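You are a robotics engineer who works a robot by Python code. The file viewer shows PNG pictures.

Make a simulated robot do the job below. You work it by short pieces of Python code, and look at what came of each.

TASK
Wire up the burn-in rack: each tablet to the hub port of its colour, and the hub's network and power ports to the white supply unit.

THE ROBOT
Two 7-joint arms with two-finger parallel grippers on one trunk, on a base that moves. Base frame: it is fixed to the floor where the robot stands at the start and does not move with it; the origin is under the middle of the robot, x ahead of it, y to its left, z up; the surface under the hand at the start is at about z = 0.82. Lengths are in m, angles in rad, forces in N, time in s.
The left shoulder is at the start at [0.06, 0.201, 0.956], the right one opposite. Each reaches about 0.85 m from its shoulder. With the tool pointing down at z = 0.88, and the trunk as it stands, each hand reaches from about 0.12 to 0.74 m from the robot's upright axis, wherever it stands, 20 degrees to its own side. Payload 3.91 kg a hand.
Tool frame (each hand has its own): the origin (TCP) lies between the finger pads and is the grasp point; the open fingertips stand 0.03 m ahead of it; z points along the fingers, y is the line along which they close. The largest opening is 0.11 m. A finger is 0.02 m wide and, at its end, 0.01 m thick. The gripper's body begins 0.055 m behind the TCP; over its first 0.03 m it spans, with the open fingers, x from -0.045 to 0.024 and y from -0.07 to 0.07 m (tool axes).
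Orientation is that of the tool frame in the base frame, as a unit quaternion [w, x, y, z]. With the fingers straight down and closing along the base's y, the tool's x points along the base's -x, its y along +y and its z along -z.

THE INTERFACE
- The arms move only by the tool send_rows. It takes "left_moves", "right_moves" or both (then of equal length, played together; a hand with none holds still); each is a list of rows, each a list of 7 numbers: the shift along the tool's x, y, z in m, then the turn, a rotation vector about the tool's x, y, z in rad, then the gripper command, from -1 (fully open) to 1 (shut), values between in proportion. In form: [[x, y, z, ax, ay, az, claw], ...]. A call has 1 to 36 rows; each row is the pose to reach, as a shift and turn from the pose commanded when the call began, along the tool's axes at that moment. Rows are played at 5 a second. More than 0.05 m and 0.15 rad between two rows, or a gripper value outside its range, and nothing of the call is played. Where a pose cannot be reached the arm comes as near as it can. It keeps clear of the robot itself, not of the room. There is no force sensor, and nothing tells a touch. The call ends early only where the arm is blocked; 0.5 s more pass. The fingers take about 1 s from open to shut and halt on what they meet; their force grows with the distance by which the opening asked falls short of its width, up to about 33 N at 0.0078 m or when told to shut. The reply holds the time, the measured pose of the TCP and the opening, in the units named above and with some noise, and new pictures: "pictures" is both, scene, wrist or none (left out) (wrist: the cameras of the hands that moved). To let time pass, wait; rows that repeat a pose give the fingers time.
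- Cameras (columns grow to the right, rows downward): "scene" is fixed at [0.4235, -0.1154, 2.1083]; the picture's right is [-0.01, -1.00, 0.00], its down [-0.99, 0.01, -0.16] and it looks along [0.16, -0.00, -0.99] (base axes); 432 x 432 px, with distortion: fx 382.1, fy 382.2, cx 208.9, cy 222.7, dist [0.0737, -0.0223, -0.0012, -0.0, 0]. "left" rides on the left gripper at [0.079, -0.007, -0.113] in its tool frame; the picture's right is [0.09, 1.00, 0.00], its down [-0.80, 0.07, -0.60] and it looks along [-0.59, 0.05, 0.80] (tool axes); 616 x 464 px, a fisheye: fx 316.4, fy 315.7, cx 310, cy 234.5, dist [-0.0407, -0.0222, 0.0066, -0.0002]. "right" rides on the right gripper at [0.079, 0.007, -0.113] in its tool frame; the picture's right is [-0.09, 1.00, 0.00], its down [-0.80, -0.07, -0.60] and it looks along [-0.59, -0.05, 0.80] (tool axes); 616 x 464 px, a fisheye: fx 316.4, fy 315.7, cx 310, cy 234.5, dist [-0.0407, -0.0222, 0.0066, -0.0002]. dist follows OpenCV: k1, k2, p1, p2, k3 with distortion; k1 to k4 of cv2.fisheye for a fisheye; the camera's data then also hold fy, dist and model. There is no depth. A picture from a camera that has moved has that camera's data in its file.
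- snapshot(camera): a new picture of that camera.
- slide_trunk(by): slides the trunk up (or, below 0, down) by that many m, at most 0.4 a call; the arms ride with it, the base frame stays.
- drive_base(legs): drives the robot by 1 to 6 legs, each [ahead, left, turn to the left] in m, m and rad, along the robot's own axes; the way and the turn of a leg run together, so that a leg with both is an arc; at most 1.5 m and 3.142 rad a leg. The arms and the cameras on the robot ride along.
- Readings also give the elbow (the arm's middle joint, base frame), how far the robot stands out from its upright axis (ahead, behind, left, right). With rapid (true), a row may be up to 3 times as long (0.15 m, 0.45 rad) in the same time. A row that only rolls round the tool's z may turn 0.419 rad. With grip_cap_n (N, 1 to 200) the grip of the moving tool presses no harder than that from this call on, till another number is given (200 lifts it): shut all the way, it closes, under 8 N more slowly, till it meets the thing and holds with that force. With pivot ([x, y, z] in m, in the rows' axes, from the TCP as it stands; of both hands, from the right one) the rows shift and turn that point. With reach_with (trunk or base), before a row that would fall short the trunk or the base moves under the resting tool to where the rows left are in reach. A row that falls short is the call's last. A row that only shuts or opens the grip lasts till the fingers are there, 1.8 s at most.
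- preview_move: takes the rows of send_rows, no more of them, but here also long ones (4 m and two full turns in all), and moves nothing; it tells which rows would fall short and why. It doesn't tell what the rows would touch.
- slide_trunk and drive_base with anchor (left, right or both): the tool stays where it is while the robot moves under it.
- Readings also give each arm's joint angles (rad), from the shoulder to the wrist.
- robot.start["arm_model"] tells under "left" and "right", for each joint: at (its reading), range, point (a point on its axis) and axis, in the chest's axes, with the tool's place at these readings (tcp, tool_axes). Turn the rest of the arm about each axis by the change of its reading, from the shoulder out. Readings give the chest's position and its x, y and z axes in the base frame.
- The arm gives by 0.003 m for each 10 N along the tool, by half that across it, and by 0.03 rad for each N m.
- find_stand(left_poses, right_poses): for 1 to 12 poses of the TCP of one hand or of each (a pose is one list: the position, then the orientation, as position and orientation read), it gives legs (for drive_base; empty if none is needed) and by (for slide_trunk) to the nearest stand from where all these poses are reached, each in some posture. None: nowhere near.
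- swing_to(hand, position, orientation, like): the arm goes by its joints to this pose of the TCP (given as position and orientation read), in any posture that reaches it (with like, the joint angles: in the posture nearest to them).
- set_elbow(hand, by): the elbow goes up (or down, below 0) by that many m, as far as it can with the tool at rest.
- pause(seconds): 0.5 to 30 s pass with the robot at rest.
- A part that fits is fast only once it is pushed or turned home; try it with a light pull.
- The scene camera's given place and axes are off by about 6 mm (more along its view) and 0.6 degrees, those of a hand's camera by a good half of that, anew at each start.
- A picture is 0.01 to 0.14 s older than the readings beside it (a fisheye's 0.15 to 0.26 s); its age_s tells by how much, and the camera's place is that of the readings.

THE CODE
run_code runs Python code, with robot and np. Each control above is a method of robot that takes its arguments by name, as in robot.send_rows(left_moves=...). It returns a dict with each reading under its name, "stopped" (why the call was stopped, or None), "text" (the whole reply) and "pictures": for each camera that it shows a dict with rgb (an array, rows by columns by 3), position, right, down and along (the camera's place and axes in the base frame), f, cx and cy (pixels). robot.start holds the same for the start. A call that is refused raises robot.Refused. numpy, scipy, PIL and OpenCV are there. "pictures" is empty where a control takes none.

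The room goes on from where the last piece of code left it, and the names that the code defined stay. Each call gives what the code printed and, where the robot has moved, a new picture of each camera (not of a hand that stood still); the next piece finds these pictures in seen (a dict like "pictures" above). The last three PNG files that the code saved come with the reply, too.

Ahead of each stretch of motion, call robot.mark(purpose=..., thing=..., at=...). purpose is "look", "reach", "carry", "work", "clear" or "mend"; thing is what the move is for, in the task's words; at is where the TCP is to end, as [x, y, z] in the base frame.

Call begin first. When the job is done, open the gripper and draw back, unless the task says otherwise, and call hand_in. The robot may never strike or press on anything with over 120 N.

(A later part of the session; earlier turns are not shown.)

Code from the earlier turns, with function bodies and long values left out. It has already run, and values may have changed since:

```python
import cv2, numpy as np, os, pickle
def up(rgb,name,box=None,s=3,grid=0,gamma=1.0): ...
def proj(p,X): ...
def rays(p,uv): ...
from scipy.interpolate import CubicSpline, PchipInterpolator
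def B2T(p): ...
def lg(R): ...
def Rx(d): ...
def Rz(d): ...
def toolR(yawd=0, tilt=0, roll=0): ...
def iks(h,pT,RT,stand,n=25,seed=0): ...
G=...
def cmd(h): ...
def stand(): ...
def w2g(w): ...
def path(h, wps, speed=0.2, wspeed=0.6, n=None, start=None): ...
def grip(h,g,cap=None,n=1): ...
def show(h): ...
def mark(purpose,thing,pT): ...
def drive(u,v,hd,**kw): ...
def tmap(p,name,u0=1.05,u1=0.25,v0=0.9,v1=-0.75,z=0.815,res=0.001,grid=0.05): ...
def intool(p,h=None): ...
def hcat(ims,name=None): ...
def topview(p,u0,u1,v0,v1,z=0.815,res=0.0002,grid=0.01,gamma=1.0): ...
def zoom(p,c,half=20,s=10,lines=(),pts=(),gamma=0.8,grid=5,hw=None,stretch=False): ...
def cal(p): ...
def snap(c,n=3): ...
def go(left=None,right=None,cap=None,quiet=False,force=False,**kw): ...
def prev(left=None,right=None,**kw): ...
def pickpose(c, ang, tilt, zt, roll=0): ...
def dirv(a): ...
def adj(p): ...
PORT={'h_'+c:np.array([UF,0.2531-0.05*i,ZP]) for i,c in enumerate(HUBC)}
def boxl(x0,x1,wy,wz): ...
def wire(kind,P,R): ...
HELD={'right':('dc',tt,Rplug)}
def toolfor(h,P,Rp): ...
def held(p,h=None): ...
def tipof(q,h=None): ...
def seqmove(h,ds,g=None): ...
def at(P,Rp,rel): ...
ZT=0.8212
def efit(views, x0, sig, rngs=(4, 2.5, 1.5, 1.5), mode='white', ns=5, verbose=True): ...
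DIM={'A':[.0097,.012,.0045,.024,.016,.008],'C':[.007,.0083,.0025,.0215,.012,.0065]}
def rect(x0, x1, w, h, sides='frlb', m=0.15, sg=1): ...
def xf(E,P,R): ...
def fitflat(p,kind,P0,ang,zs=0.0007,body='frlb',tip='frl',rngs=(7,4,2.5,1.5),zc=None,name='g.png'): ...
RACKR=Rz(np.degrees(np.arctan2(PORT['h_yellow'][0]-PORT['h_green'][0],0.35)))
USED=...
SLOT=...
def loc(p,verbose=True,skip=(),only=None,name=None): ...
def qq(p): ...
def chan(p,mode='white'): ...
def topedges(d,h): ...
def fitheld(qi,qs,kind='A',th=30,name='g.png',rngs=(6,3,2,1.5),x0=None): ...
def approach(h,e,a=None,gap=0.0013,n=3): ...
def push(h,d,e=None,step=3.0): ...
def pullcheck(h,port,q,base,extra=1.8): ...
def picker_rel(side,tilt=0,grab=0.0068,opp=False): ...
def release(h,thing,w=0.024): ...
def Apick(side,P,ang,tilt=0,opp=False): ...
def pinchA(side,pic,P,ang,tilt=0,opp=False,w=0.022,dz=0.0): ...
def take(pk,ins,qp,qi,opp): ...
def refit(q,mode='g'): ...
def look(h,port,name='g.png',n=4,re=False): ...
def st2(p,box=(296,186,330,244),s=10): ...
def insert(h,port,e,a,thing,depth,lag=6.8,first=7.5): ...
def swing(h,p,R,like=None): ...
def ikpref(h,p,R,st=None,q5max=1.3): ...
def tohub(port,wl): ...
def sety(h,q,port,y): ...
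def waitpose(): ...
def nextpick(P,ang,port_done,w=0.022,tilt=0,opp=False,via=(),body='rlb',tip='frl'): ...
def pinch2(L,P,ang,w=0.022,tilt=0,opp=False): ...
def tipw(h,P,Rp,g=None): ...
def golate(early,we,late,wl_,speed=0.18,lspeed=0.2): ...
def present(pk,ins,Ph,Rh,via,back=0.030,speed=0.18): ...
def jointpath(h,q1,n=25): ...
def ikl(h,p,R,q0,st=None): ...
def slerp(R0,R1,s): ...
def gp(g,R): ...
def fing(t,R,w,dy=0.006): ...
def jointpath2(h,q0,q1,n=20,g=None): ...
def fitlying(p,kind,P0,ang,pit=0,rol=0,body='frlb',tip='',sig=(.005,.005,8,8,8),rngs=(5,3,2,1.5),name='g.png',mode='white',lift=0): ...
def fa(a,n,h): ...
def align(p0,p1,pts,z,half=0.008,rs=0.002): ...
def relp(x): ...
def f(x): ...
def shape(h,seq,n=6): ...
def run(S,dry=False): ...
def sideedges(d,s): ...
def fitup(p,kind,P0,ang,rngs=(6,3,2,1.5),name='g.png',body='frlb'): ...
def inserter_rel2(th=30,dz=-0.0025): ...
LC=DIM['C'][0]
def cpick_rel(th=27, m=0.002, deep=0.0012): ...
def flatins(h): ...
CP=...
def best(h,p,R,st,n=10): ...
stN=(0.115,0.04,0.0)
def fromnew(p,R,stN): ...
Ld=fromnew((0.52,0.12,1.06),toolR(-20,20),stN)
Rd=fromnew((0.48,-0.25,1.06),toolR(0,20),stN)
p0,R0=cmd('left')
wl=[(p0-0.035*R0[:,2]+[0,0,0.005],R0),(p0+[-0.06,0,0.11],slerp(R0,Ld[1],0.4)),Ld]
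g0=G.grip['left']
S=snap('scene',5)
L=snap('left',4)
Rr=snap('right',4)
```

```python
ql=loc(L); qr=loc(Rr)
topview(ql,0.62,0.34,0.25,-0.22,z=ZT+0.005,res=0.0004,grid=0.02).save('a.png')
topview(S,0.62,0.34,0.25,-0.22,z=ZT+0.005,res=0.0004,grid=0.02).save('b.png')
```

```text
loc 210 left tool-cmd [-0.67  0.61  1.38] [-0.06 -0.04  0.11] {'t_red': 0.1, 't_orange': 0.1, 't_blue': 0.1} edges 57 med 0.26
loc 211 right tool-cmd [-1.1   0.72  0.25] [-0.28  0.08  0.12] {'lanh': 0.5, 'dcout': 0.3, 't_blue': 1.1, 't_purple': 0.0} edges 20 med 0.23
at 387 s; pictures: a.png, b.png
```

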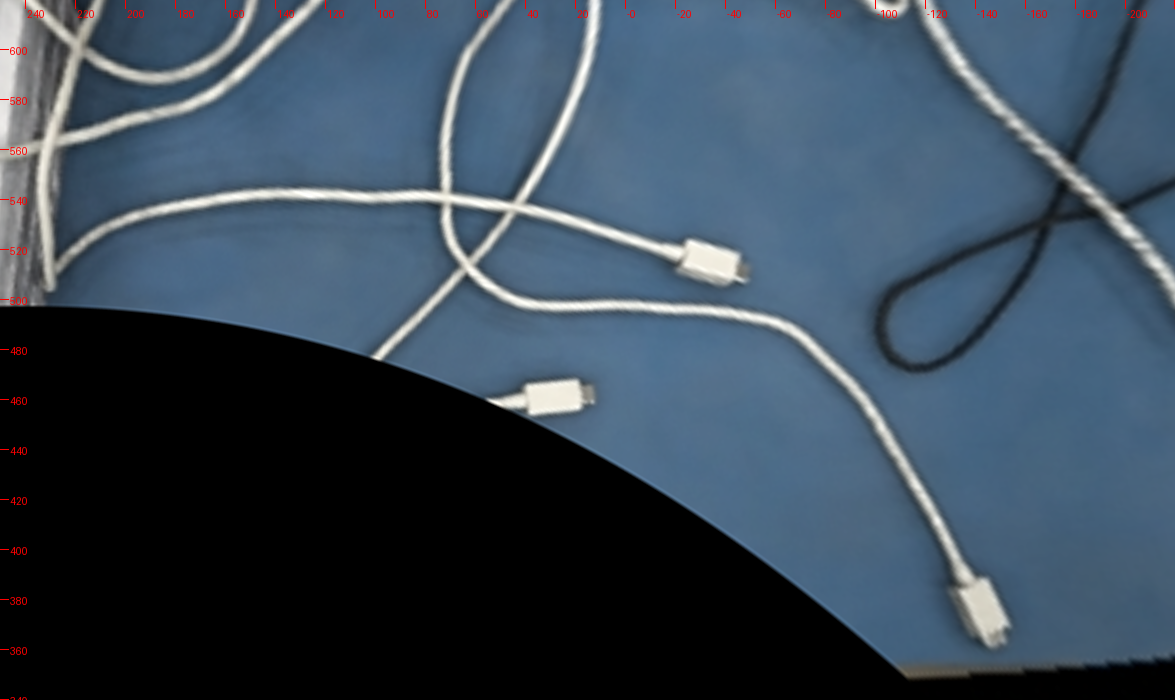

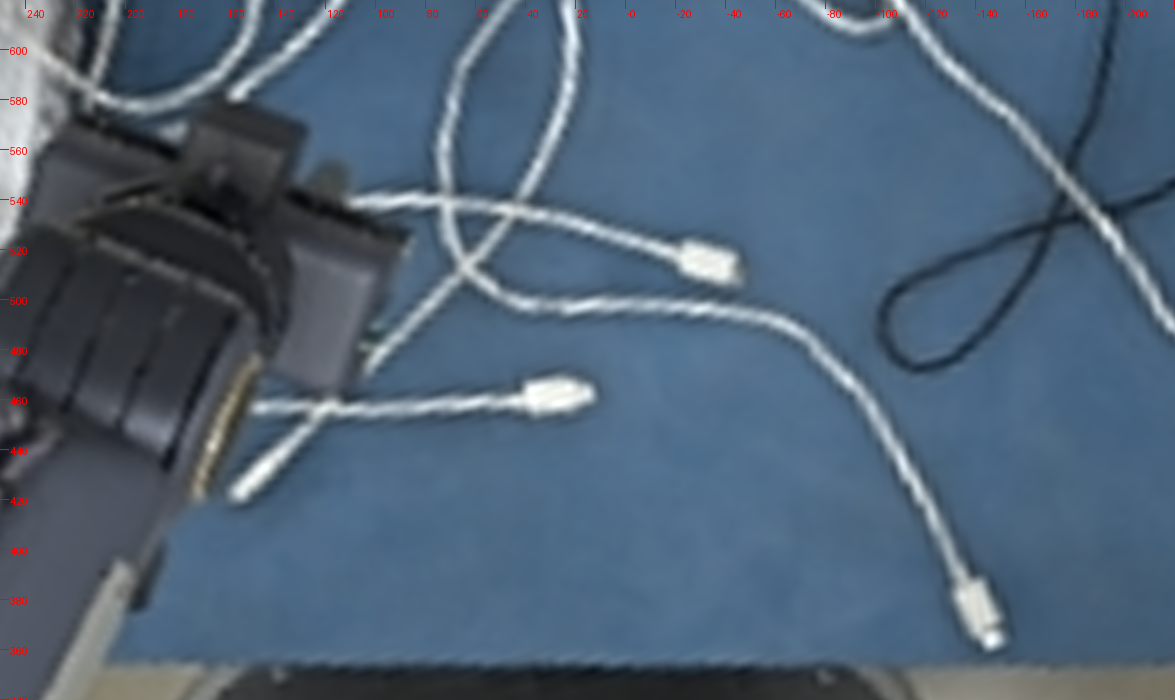

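```python
HC=DIM['C'][5]/2
def cpose(P,ang,th=27,m=0.0025,deep=0.0): return at([P[0],P[1],ZT+HC],Rz(ang),cpick_rel(th,m,deep))
Pc=np.array([0.3615,-0.1485]); ac=-156
pg,Rg=cpose(Pc,ac)
p0,R0=cmd('left')
wl=[(np.array([0.45,-0.06,0.98]),toolR(-110,20)),(pg+[0,0,0.016],Rg,w2g(0.024))]
prev(left=wl)
pi_,Ri_=at(PORT['t_white']-[0.01,0,0],flatins('left'),cpick_rel(27,0.0025,0))
prev(left=wl+[(pg+[0.03,0,0.12],Rg),(np.array([0.52,-0.12,1.0]),toolR(-70,27,-30)),(pi_+[-0.05,0,0],Rz(-15)@Ri_),(pi_,Ri_)])
print(ikl('left',pg,Rg,G.r['left_joint angles']),ikl('left',pi_,Ri_,G.r['left_joint angles']))
```

```text
22 rows: every row is in reach  left {'finger-table': (np.float64(16.0), 21)}
58 rows: every row is in reach  left {'finger-table': (np.float64(16.9), 22), 'finger-tablets': (np.float64(16.4), 57)} hands 21.6 mm at 26
(array([-0.5031,  1.2957,  0.3546,  1.5747, -0.269 ,  0.7435, -1.7253]), np.float64(7.569100206055553e-05), np.float64(0.7637741677754384), array([0.4591, 0.1236, 1.2546])) (array([ 0.6612,  1.8613,  1.2547,  1.6457,  0.9531, -0.032 , -1.441 ]), np.float64(9.439067163079408e-05), np.float64(0.19819077465511903), array([0.431 , 0.3932, 0.9555]))
at 387 s; pictures: scene
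```

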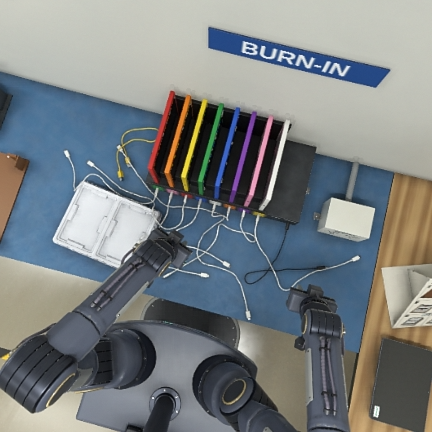

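```python
mark('reach','USB-C plug of the cable from the white hub port',pg)
go(left=wl,right=[(np.array([0.52,-0.37,1.06]),toolR(-25,25))])
def fitC(p,P,ang,rngs=(7,4,2.5,1.5),name='g.png',tip='',body='frlb'):
    return fitflat(p,'C',P,ang,zs=0.00003,body=body,tip=tip,rngs=rngs,name=name)
L=snap('left',5); Pc,ac=fitC(L,Pc,ac,name=None)
zoom(L,proj(L,Pc-0.014*dirv(ac))[0],30,10,hw=26,lines=wire('C',Pc,Rz(ac)@Rx(90)),grid=10).save('a.png')
```

```text
clear:  left {'finger-table': (np.float64(16.0), 21)}
left t=391.8 p [ 0.3903 -0.1369  0.8668] err mm [-0.2 -1.3 -1.7] deg [0.08 0.19 0.06] w 0.0239 elb [0.44 0.12 1.28] q [-0.58  1.24  0.27  1.58 -0.12  0.75 -1.82]
right t=391.8 p [ 0.5199 -0.3715  1.0605] err mm [-0.1 -1.5  0.5] deg [-0.25  0.03  0.15] w 0.0215 elb [ 0.19 -0.29  1.43] q [ 0.7   0.05  0.3   2.04 -0.64  0.54  0.42]
fit [   0.3615   -0.1499    0.8244 -153.2926] sd [0.0002 0.0002 0.     0.7592] n 20 edge res {'0.0': -0.23, '0.1': -0.17, '0.2': -0.21, '0.3': -0.11}
at 392 s; pictures: scene, right, left, a.png
```

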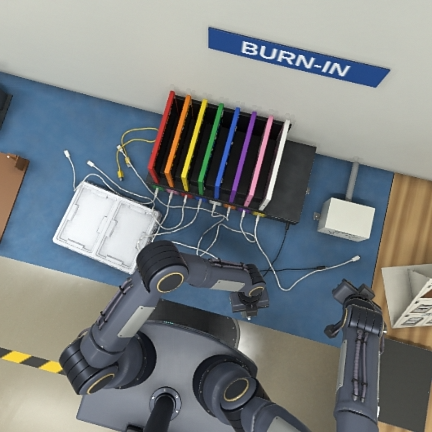

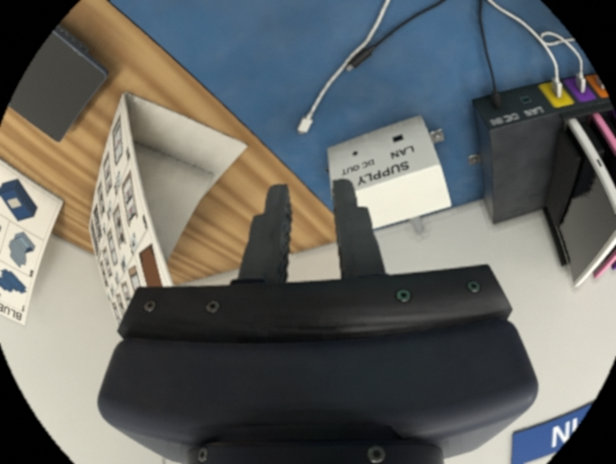

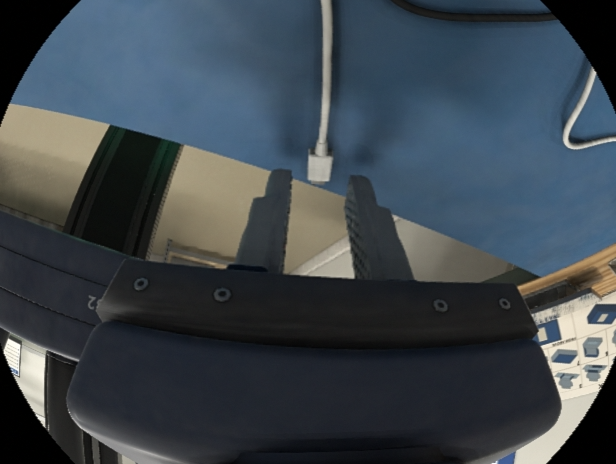

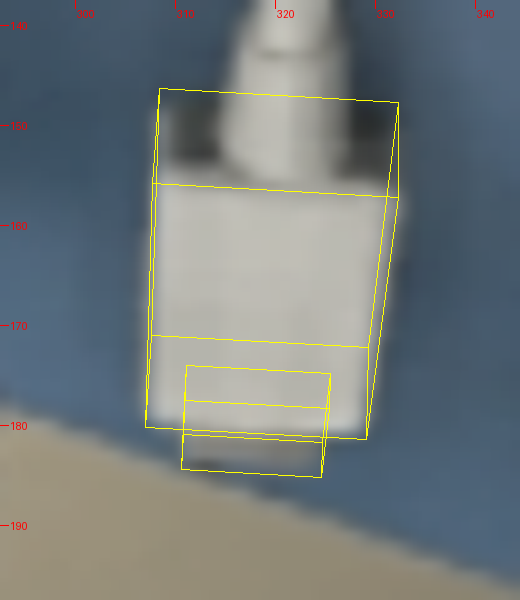

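```python
def gripC(h,L,P,ang,th=27,m=0.0025,press=0.0012,w=0.019):
    pg,Rg=cpose(P,ang,th,m); err=L['T'][0]-L['cmd'][0]; pc=pg-err-[0,0,press]
    go(**{h:[(pc+[0,0,0.006],Rg,w2g(w)),(pc,Rg)]},speed=0.05,quiet=True,force=False)
    grip(h,1.0)
    rel=(Rg.T@(np.array([P[0],P[1],ZT+HC])-pg),Rg.T@Rz(ang))
    HELD[h]=('C',rel[0],rel[1]@Rx(90 if h=='left' else -90)); return rel
def heldC(p,sigx=0.002,sigz=0.00001,name='g.png',rngs=(5,3,2,1.5),edges='fb',tip='f',mode='white'):
    h=p['cam']; k,tt,Rt=HELD[h]; Rf=Rt@Rx(-90 if h=='left' else 90); q=intool(p); d=DIM[k]
    f=lambda x:xf(rect(-d[0],-d[0]-d[3],d[4]*.8,d[5]/2,edges,sg=0)+rect(0,-d[0],d[1]*.8,d[2]/2,tip,sg=0),tt+Rf@[x[0],0,x[1]],Rf)
    x=efit([(q,f)],[0,0],[sigx,sigz],rngs,mode=mode); P=tt+Rf@[x[0],0,x[1]]
    if name: zoom(q,proj(q,P-0.014*Rt[:,0])[0],28,10,hw=24,lines=wire(k,P,Rt),grid=10,gamma=0.7).save(name)
    HELD[h]=(k,P,Rt); return x
rel=gripC('left',L,Pc,ac)
L=snap('left',5); x=heldC(L,name='a.png'); print(HELD['left'],L['T'][0]-L['cmd'][0])
```

```text
left t=393.4 p [ 0.3896 -0.136   0.8523] err mm [-0.3 -1.2  0.2] deg [-0.05 -0.07 -0.11] w 0.0114 elb [0.45 0.11 1.27] q [-0.57  1.26  0.26  1.6  -0.12  0.69 -1.8 ]
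fit [-0.0005 -0.    ] sd [0.0001 0.    ] n 15 edge res {'0.0': 0.07, '0.1': -0.21, '0.2': -0.39}
('C', array([-0.0151, -0.    ,  0.0391]), array([[-0.891, -0.454, -0.   ],
       [-0.   ,  0.   , -1.   ],
       [ 0.454, -0.891, -0.   ]])) [-0.0001 -0.0008  0.    ]
at 393 s; pictures: scene, left, a.png
```

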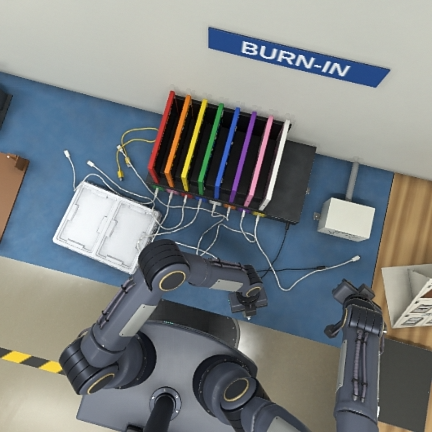

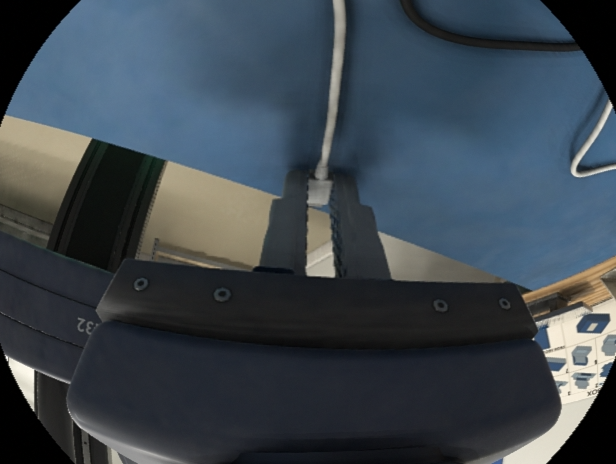

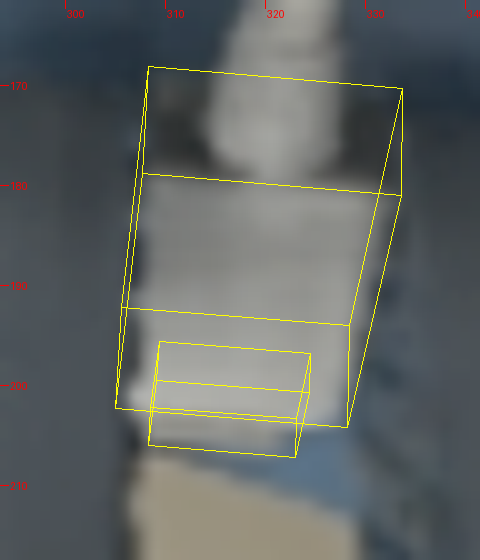

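```python
def Cway(h,c,ang,gap=0.008):
    p0,R0=cmd(h); k,tt,Rt=HELD[h]; t0=p0+R0@tt; s=1 if h=='left' else -1; T=PORT['t_'+c]
    W=lambda P,yw,rl:tipw(h,P,Rz(yw)@Rx(s*rl))
    pre=T+[-0.06,0,0.015]; mid=0.5*(t0+pre); mid[2]=1.02; mid[0]=min(mid[0],0.60)
    return [W(t0+0.1*(pre-t0)*[1,1,0]+[0,0,0.07],ang*0.95,90),W(mid,ang*0.5,60),W(pre,ang*0.08,10),tipw(h,T-[gap,0,0],RACKR)]
wl=Cway('left','white',ac)
a=shape('left',path('left',wl,speed=0.2,wspeed=0.68),3); print(len(a))
if run({'left':a},True):
    mark('carry','USB-C plug to the white tablet',toolfor('left',PORT['t_white']+[0.006,0,0],RACKR)[0])
    run({'left':a})
    L=snap('left',5); q=loc(L); up(L['rgb'],'a.png',s=2,grid=50)
    Pw,Rw=tipof(q); print((Pw-PORT['t_white'])*1e3)
    zoom(q,proj(q,Pw-0.006*Rw[:,0])[0],28,10,hw=26,lines=held(q)+[(boxl(0,0,.003,.009)[0]@RACKR.T+PORT['t_white'],(0,255,0))],grid=10,gamma=0.7).save('b.png')
```

```text
28
28 rows: every row is in reach  left {'finger-table': (np.float64(3.8), 0), 'finger-tablets': (np.float64(13.9), 27)}
  left {'finger-table': (np.float64(3.8), 0), 'finger-tablets': (np.float64(13.9), 27)}
left t=399.5 p [ 0.6688 -0.0679  0.9655] err mm [ 0.3 -0.7  0.3] deg [ 0.08  0.03 -0.21] w 0.0115 elb [0.49 0.36 1.15] q [ 0.3   1.36  0.63  1.64  1.87  0.62 -1.76]
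loc 214 left tool-cmd [ 0.07 -0.28  1.3 ] [ 0.14  0.   -0.23] {'lanh': 0.1, 'lans': 0.0} edges 14 med 0.22
[-8.0447 -0.4075  1.2311]
at 400 s; pictures: scene, left, a.png, b.png
```

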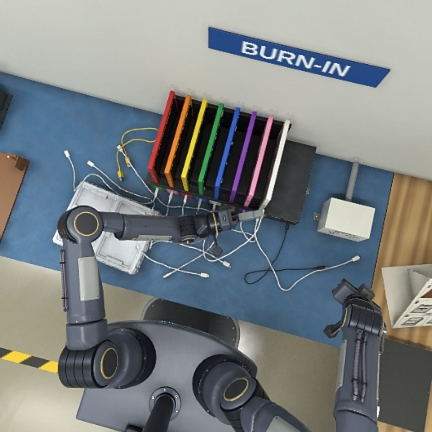

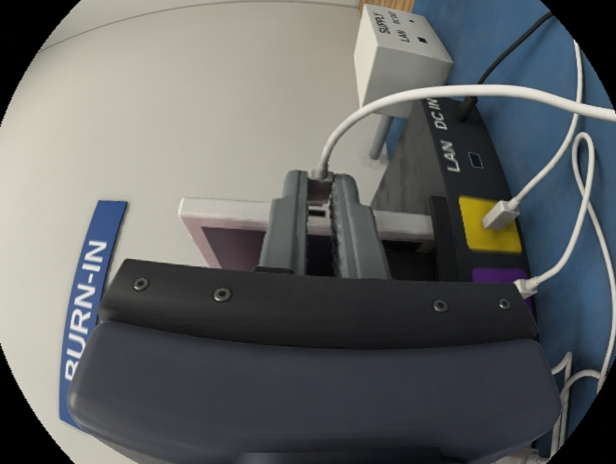

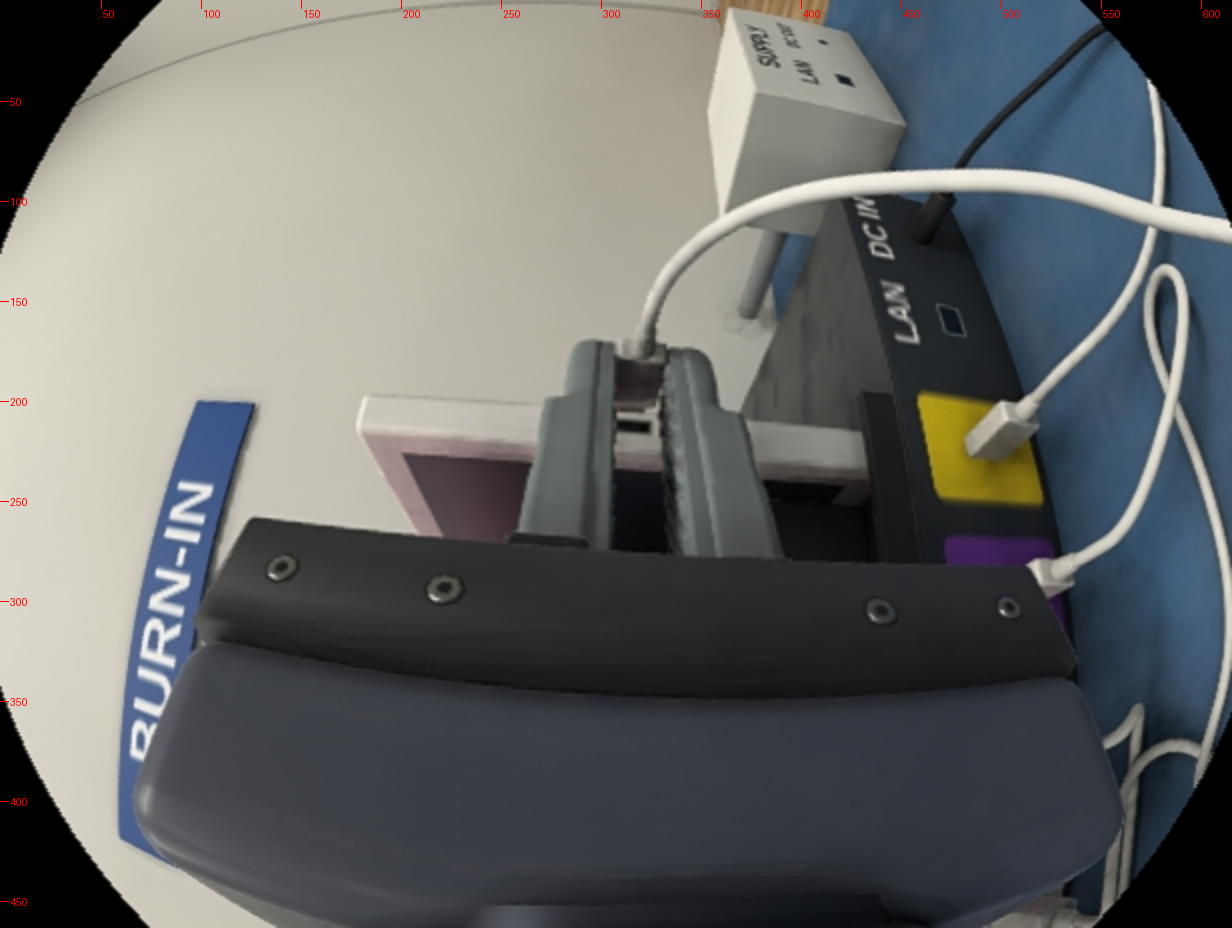

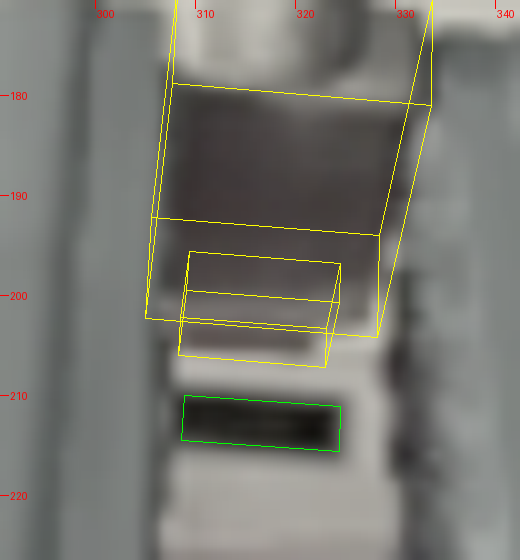

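```python
def lookC(h,port,name='g.png',n=4):
    p=snap(h,n); q=loc(p,verbose=False); P,Rp=tipof(q); e=(P-PORT[port])@RACKR; a=np.degrees(lg(RACKR.T@Rp))
    print('  pic',p['id'],'tip-port mm',np.round(e*1e3,2),'deg',np.round(a,2),'tool-cmd',np.round((q['T'][0]-p['cmd'][0])*1e3,1),'slots',[x[0] for x in q['pts']])
    if name:
        c=proj(q,P-0.004*Rp[:,0])[0]; sv,sz=SLOT[port if port in SLOT else port[0]]
        hcat([zoom(q,c,20,12,hw=18,lines=held(q)+[(boxl(0,0,sv,sz)[0]@RACKR.T+PORT[port],(0,255,0))],grid=5,gamma=0.7),zoom(q,c,20,12,hw=18,grid=5,gamma=0.7)],name)
    return q,e,a
x=heldC(L,name=None,rngs=(2,1.5))
q,e,a=lookC('left','t_white',name=None)
mark('work','USB-C plug into the white tablet',toolfor('left',PORT['t_white']+[0.006,0,0],RACKR)[0])
approach('left',e,a,gap=0.0015); q,e,a=lookC('left','t_white')
```

```text
fit [ 0.0001 -0.    ] sd [0.0001 0.    ] n 12 edge res {'0.0': -0.01, '0.1': -0.45, '0.2': -1.0}
  pic 215 tip-port mm [-8.18 -0.39  1.36] deg [ 0.17 -0.01 -0.2 ] tool-cmd [-0.2 -0.3  1.4] slots ['lanh', 'lans']
  pic 216 tip-port mm [-2.75 -0.71 -0.61] deg [ 0.11 -0.01 -0.26] tool-cmd [-1.4 -1.   0.8] slots ['lanh']
at 401 s; pictures: scene, left, g.png
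```

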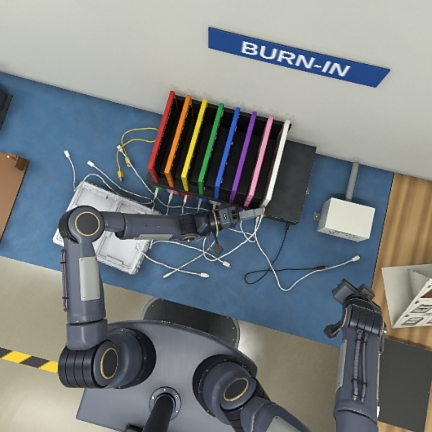

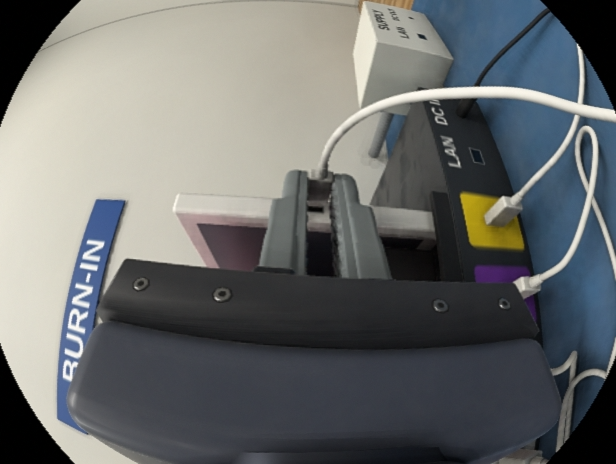

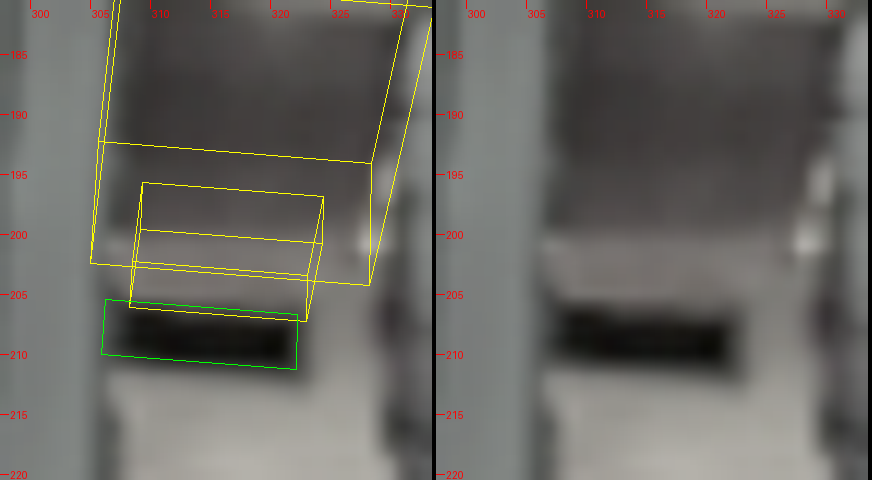

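```python
e2=e+[0,-0.0002,0]
approach('left',e2,None,gap=0.001,n=1); q,e,a=lookC('left','t_white',name='a.png')
base=((q['T'][0]-cmd('left')[0])@RACKR)[0]*1e3
if np.hypot(e[1]-0.0002,e[2])<0.0009:
    push('left',-e[0]*1e3+5.0,e+[0,-0.0002,0],step=2.5); q,e,a=lookC('left','t_white',name='b.png')
```

```text
pic 217 tip-port mm [-1.3  -0.38  0.15] deg [ 0.1   0.08 -0.24] tool-cmd [-1.7 -1.6  1. ] slots ['lanh']
  pic 218 tip-port mm [ 1.55 -0.04 -0.09] deg [ 0.06 -0.01 -0.49] tool-cmd [-5.  -1.7  0.8] slots ['lanh']
at 402 s; pictures: scene, left, a.png, b.png
```

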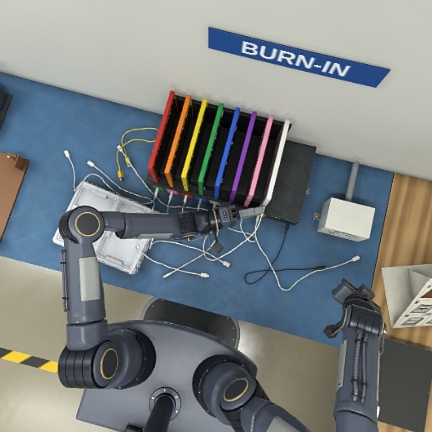

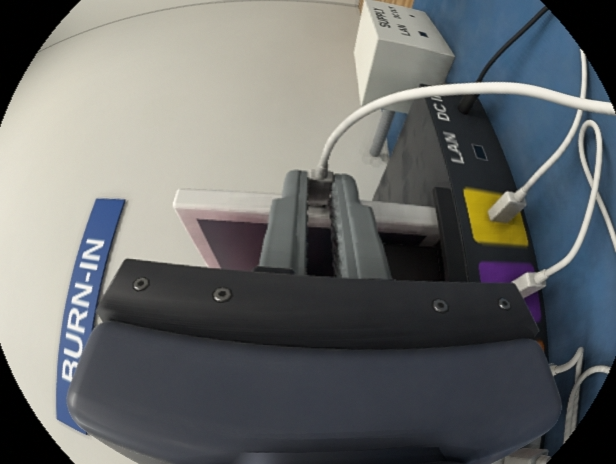

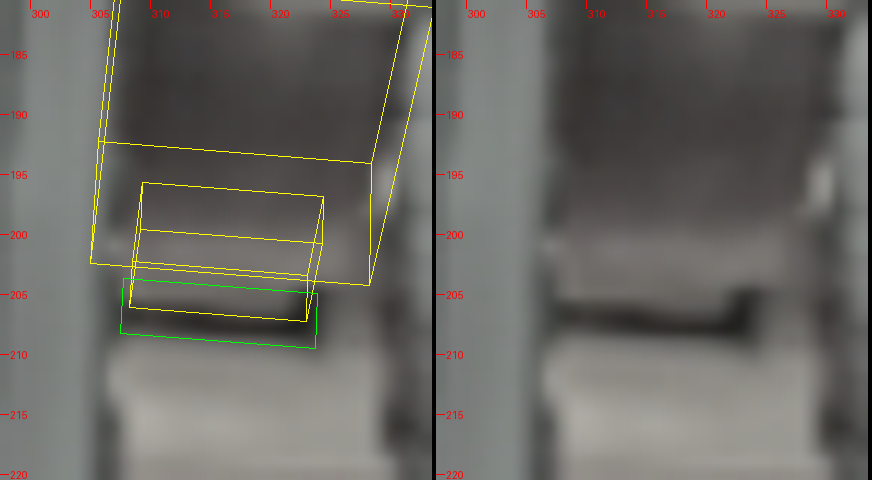

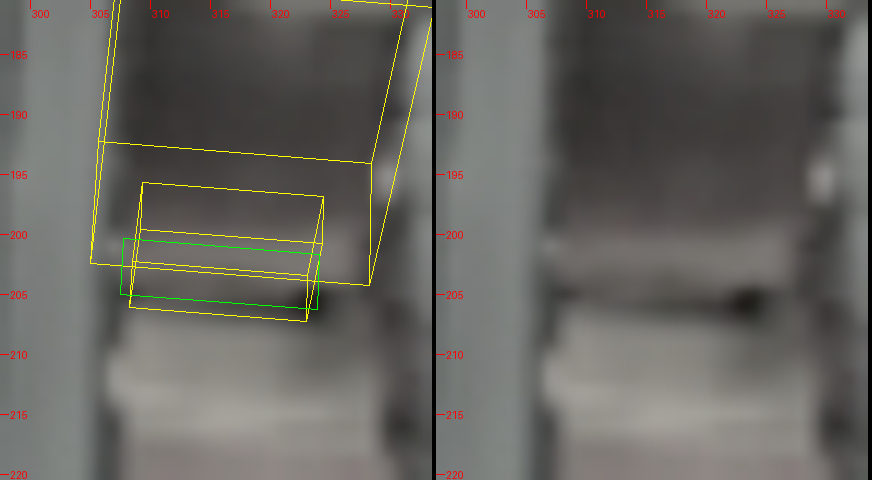

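```python
push('left',4.5,step=2.3); q,e,a=lookC('left','t_white',name='a.png')
if e[0]>0.003:
    lagnow=base-((q['T'][0]-cmd('left')[0])@RACKR)[0]*1e3
    push('left',6.7-e[0]*1e3+7.0-lagnow,step=2.5); q,e,a=lookC('left','t_white',name='b.png')
```

```text
pic 219 tip-port mm [ 6.17  0.43 -0.02] deg [ 0.11  0.02 -0.65] tool-cmd [-4.8 -1.1  1. ] slots ['lanh']
  pic 220 tip-port mm [ 6.56  0.3  -0.04] deg [ 0.07 -0.03 -1.15] tool-cmd [-8.6 -1.   0.9] slots ['lanh']
at 404 s; pictures: scene, left, a.png, b.png
```

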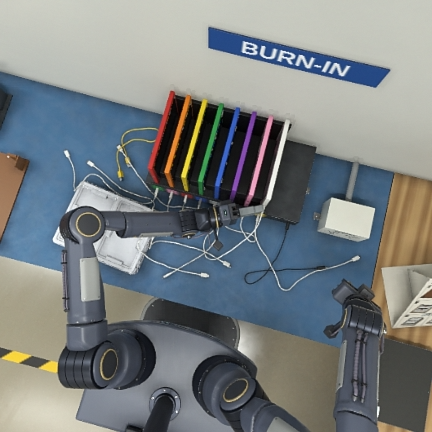

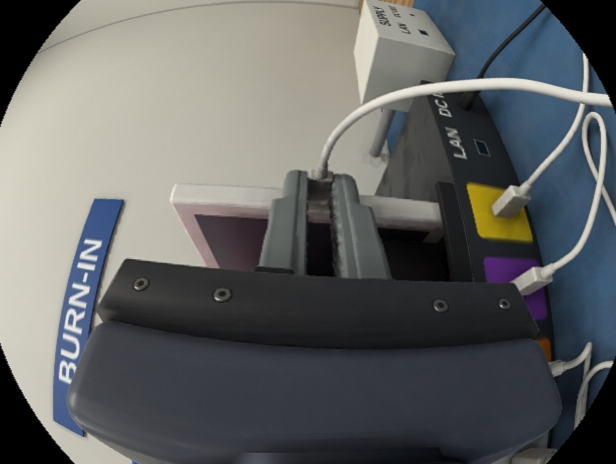

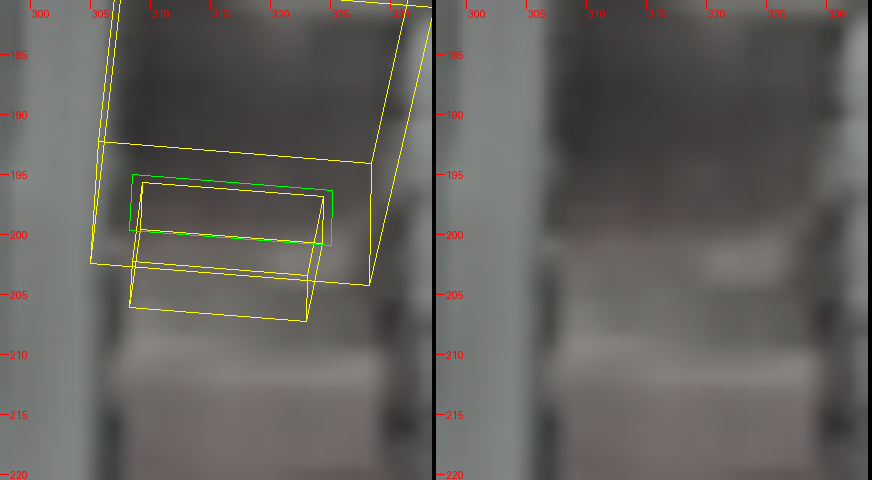

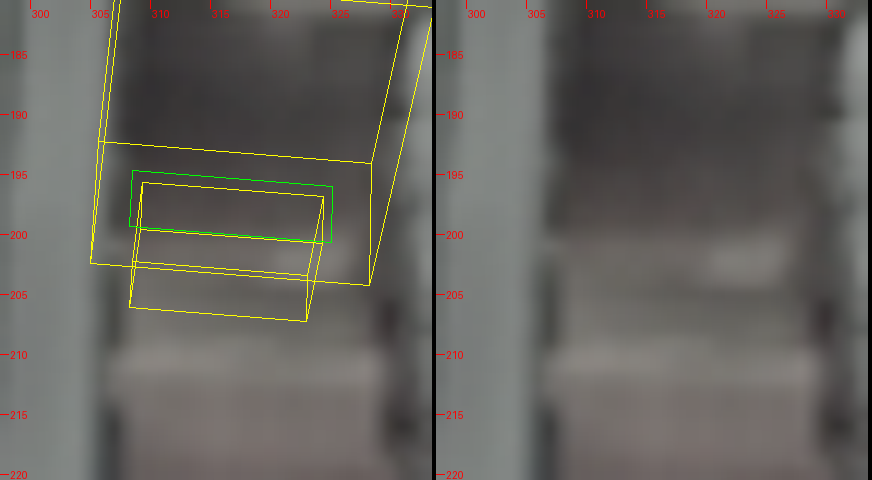

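```python
def pullC(h,port,q,base,extra=1.3):
    lag=((q['T'][0]-cmd(h)[0])@RACKR)[0]*1e3-base
    seqmove(h,[RACKR@[x,0,0] for x in np.linspace(0,lag-extra,4)[1:]])
    return lookC(h,port,name=None)
q,e,a=pullC('left','t_white',q,base+0.4)
S=snap('scene',5); topview(S,0.70,0.34,0.28,-0.25,z=ZT+0.005,res=0.0004,grid=0.02).save('b.png')
```

```text
pic 221 tip-port mm [6.51 0.46 0.09] deg [ 0.16  0.02 -0.42] tool-cmd [-0.4 -1.2  1.1] slots ['lanh']
at 405 s; pictures: scene, b.png
```

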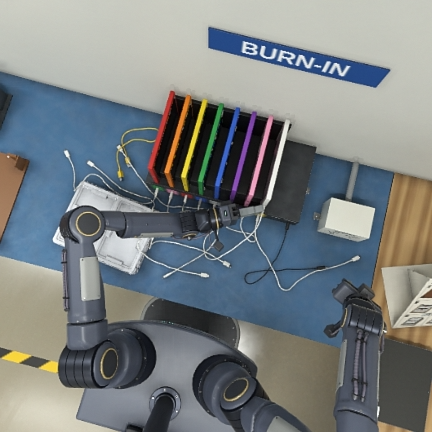

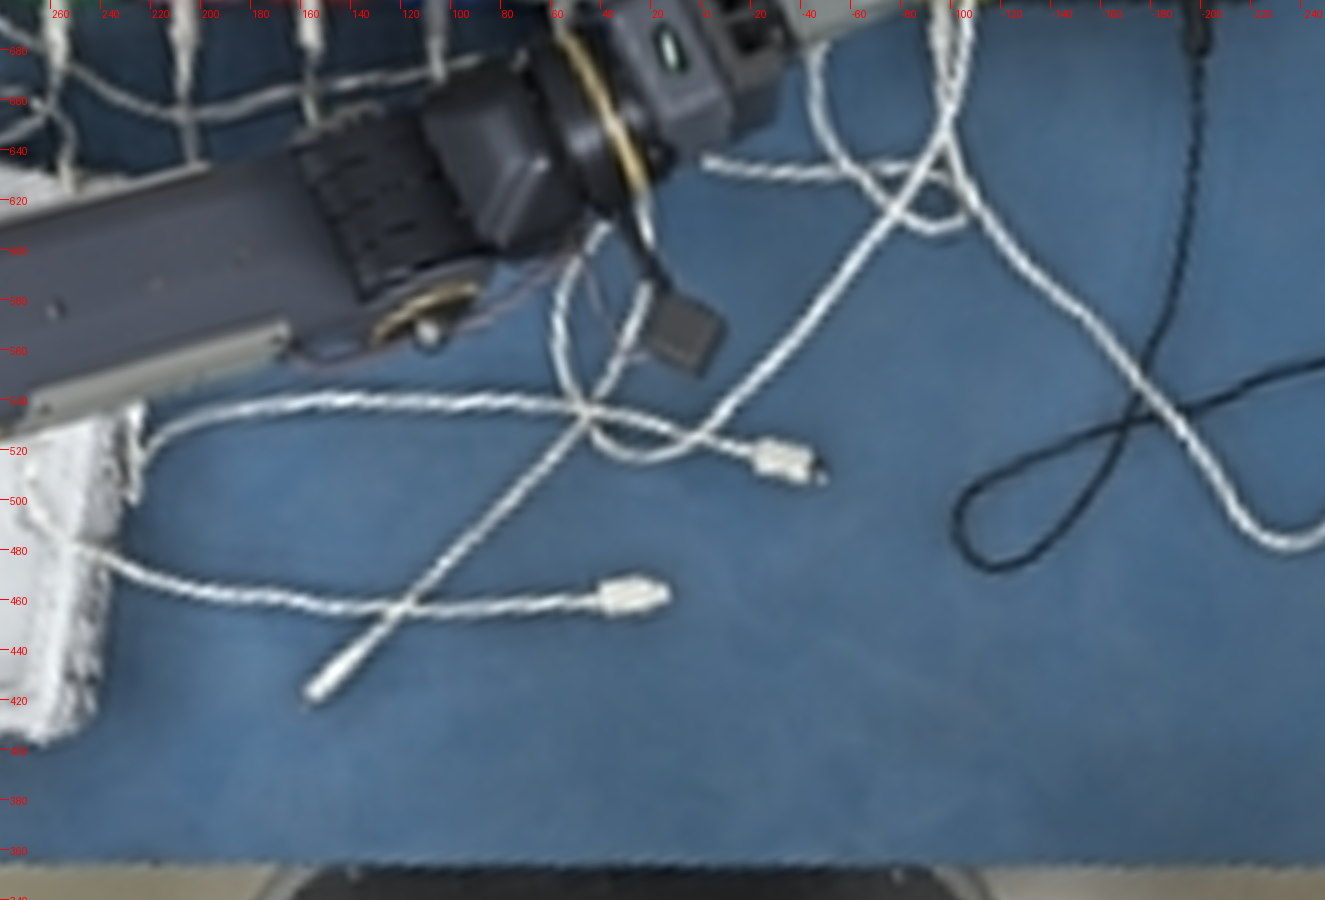

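```python
USED.add('t_white')
def nextC(h,P,ang,done,th=27,via=None,other=None,hh=0.016):
    pg,Rg=cpose(P,ang,th); w=[]
    if done:
        w=[release(h,'USB-C plug in the %s tablet'%done,0.022)]; w[0]=(w[0][0]+[-0.006,0,0],w[0][1])
    p0,R0=w[0] if w else cmd(h)
    if via is None:
        m=0.5*(p0+pg); m[2]=max(p0[2],0.97); m[0]=min(m[0],0.60)
        via=[(m,slerp(R0,Rg,0.55)),(pg+[0,0,0.06],slerp(R0,Rg,0.95))]
    mark('reach','USB-C plug of the next white cable',pg)
    go(**{h:w+via+[(pg+[0,0,hh],Rg,w2g(0.022))]},**(other or {}),wspeed=0.68)
    L=snap(h,5)
    try: L=loc(L)
    except Exception as ex: print('no loc',ex)
    P,ang=fitC(L,P,ang,name=None)
    zoom(L,proj(L,P-0.014*dirv(ang))[0],34,9,hw=34,lines=wire('C',P,Rz(ang)@Rx(90)),grid=10).save('a.png')
    return L,P,ang
L,Pc,ac=nextC('left',(0.5115,-0.049),-104,'white')
```

```text
clear:  left {'finger-tablets': (np.float64(6.5), 0), 'body-tablets': (np.float64(14.2), 0), 'finger-table': (np.float64(16.0), 19)}
left t=410.0 p [ 0.5194 -0.0165  0.869 ] err mm [0.2 1.7 0.5] deg [-0.08  0.1  -0.17] w 0.0221 elb [0.45 0.22 1.31] q [-0.33  1.01  0.04  1.79  0.28  0.42 -1.71]
loc 223 left tool-cmd [-0.72  1.26  4.02] [-0.19  0.08 -0.1 ] {'lanh': 0.0} edges 16 med 0.17
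fit [   0.5111   -0.0513    0.8245 -104.0108] sd [0.0003 0.0002 0.     1.0081] n 18 edge res {'0.0': 0.05, '0.1': 0.47, '0.2': 0.32, '0.3': -0.08}
at 410 s; pictures: scene, left, a.png
```

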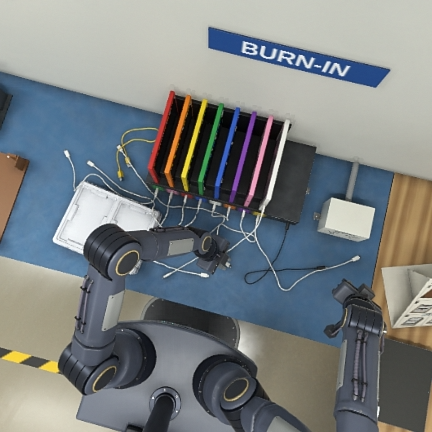

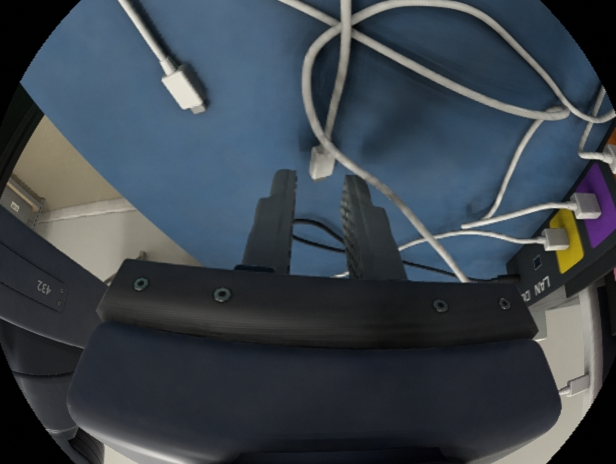

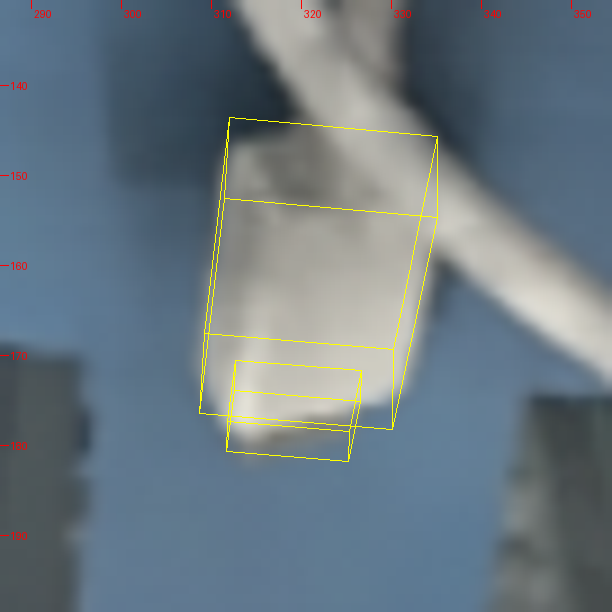

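```python
p0,R0=cmd('left')
mark('mend','white lead lying over the pink USB-C plug',p0+[-0.02,-0.01,0.035])
go(left=[(p0+[0.004,-0.022,0.025],R0),(p0+[-0.004,-0.03,0.06],R0),(p0+[-0.03,-0.005,0.055],R0)],speed=0.09)
L=snap('left',4); up(L['rgb'],'a.png',s=2,grid=50)
S=snap('scene',4); topview(S,0.70,0.40,0.15,-0.20,z=ZT+0.005,res=0.0004,grid=0.02).save('b.png')
```

```text
clear:  left {'finger-table': (np.float64(19.5), 0)}
left t=412.0 p [ 0.4903 -0.0234  0.9244] err mm [ 1.1 -0.2  0.9] deg [-0.23 -0.02  0.03] w 0.0221 elb [0.41 0.22 1.36] q [-0.43  0.85  0.02  1.9   0.31  0.46 -1.64]
at 412 s; pictures: scene, left, a.png, b.png
```

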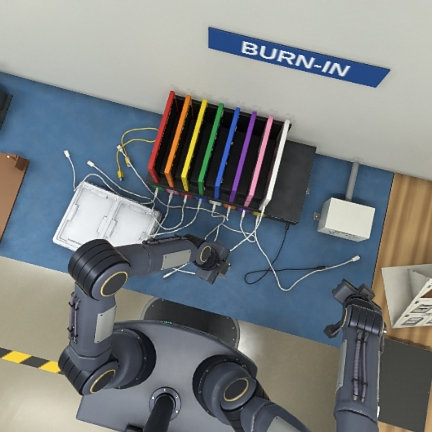

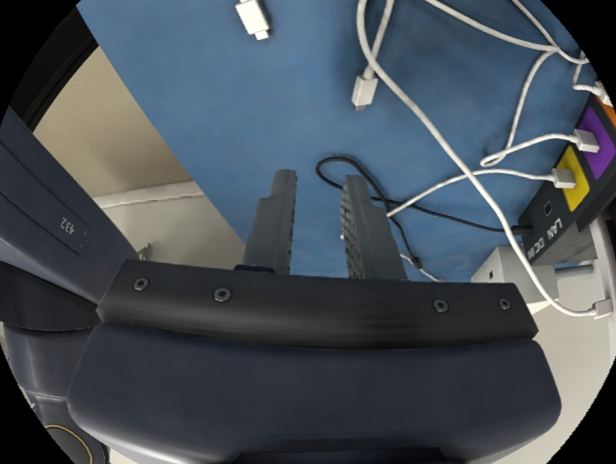

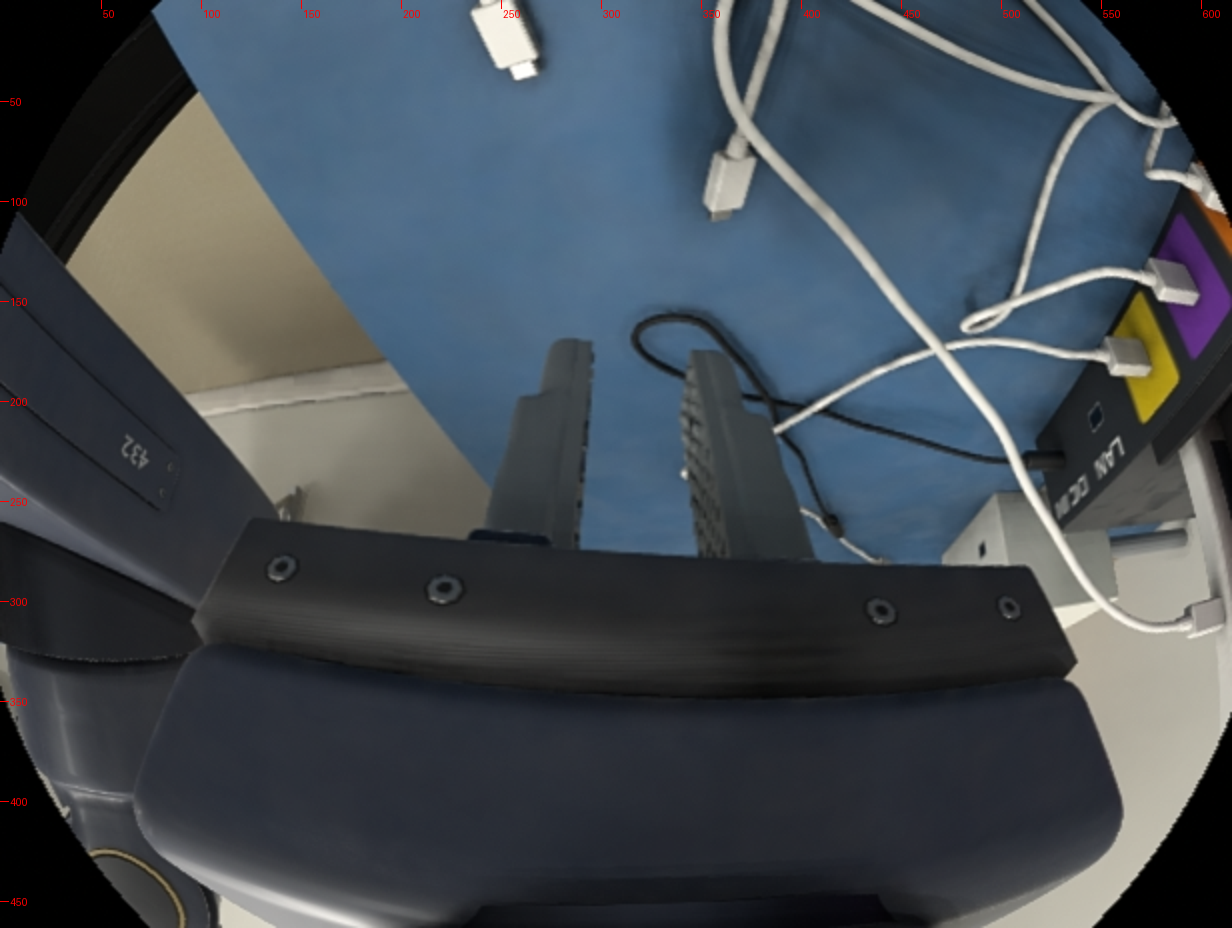

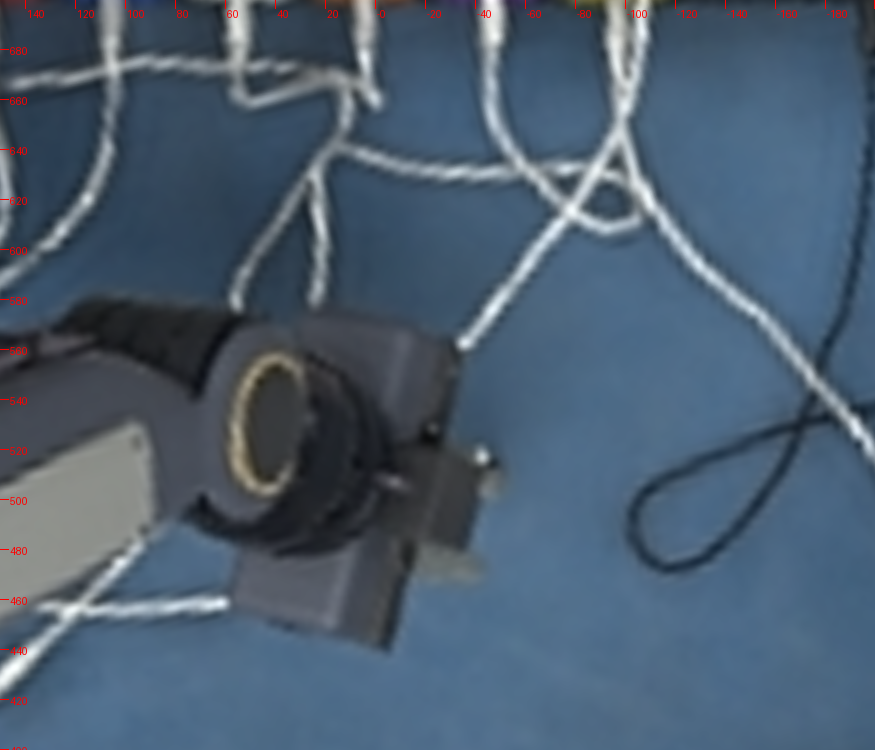

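```python
Lp=cal(G.pics[223]); Ln=L
def curve3d(pa,uva,pb,uvb):
    # points uva of picture pa matched to the polyline uvb of picture pb
    out=[]; uvb=np.array(uvb,float); s=np.r_[0,np.cumsum(np.linalg.norm(np.diff(uvb,axis=0),axis=1))]; B=CubicSpline(s,uvb)(np.linspace(0,s[-1],400))
    for uv in uva:
        d=rays(pa,uv)[0]; ts=np.arange(0.05,0.45,0.0005); X=pa['position']+ts[:,None]*d; U_=proj(pb,X)
        D=np.linalg.norm(U_[:,None]-B[None],axis=2).min(1); D[X[:,2]<ZT-0.005]=99; i=D.argmin(); out.append(np.r_[X[i],D[i]])
    return np.array(out)
A_=[(308,62),(308,95),(317,126),(335,154),(365,178),(410,219),(440,252)]
B_=[(361,0),(362,30),(372,60),(392,86),(420,117),(450,152),(472,180),(497,210),(515,247),(540,288),(560,311)]
print(curve3d(Lp,A_,Ln,B_))
hcat([zoom(Lp,(321,162),26,11,hw=22,grid=5),zoom(Ln,(365,92),24,12,hw=20,grid=5)],'a.png')
```

```text
[[ 0.52    0.0277  0.8165  4.4679]
 [ 0.5167  0.0093  0.8168  0.4551]
 [ 0.5189 -0.0044  0.8241  0.0736]
 [ 0.526  -0.0162  0.8323  0.4301]
 [ 0.5396 -0.0356  0.8332  0.3128]
 [ 0.5652 -0.064   0.843   0.3388]
 [ 0.5857 -0.0831  0.8566  0.0489]]
at 412 s; pictures: a.png
```

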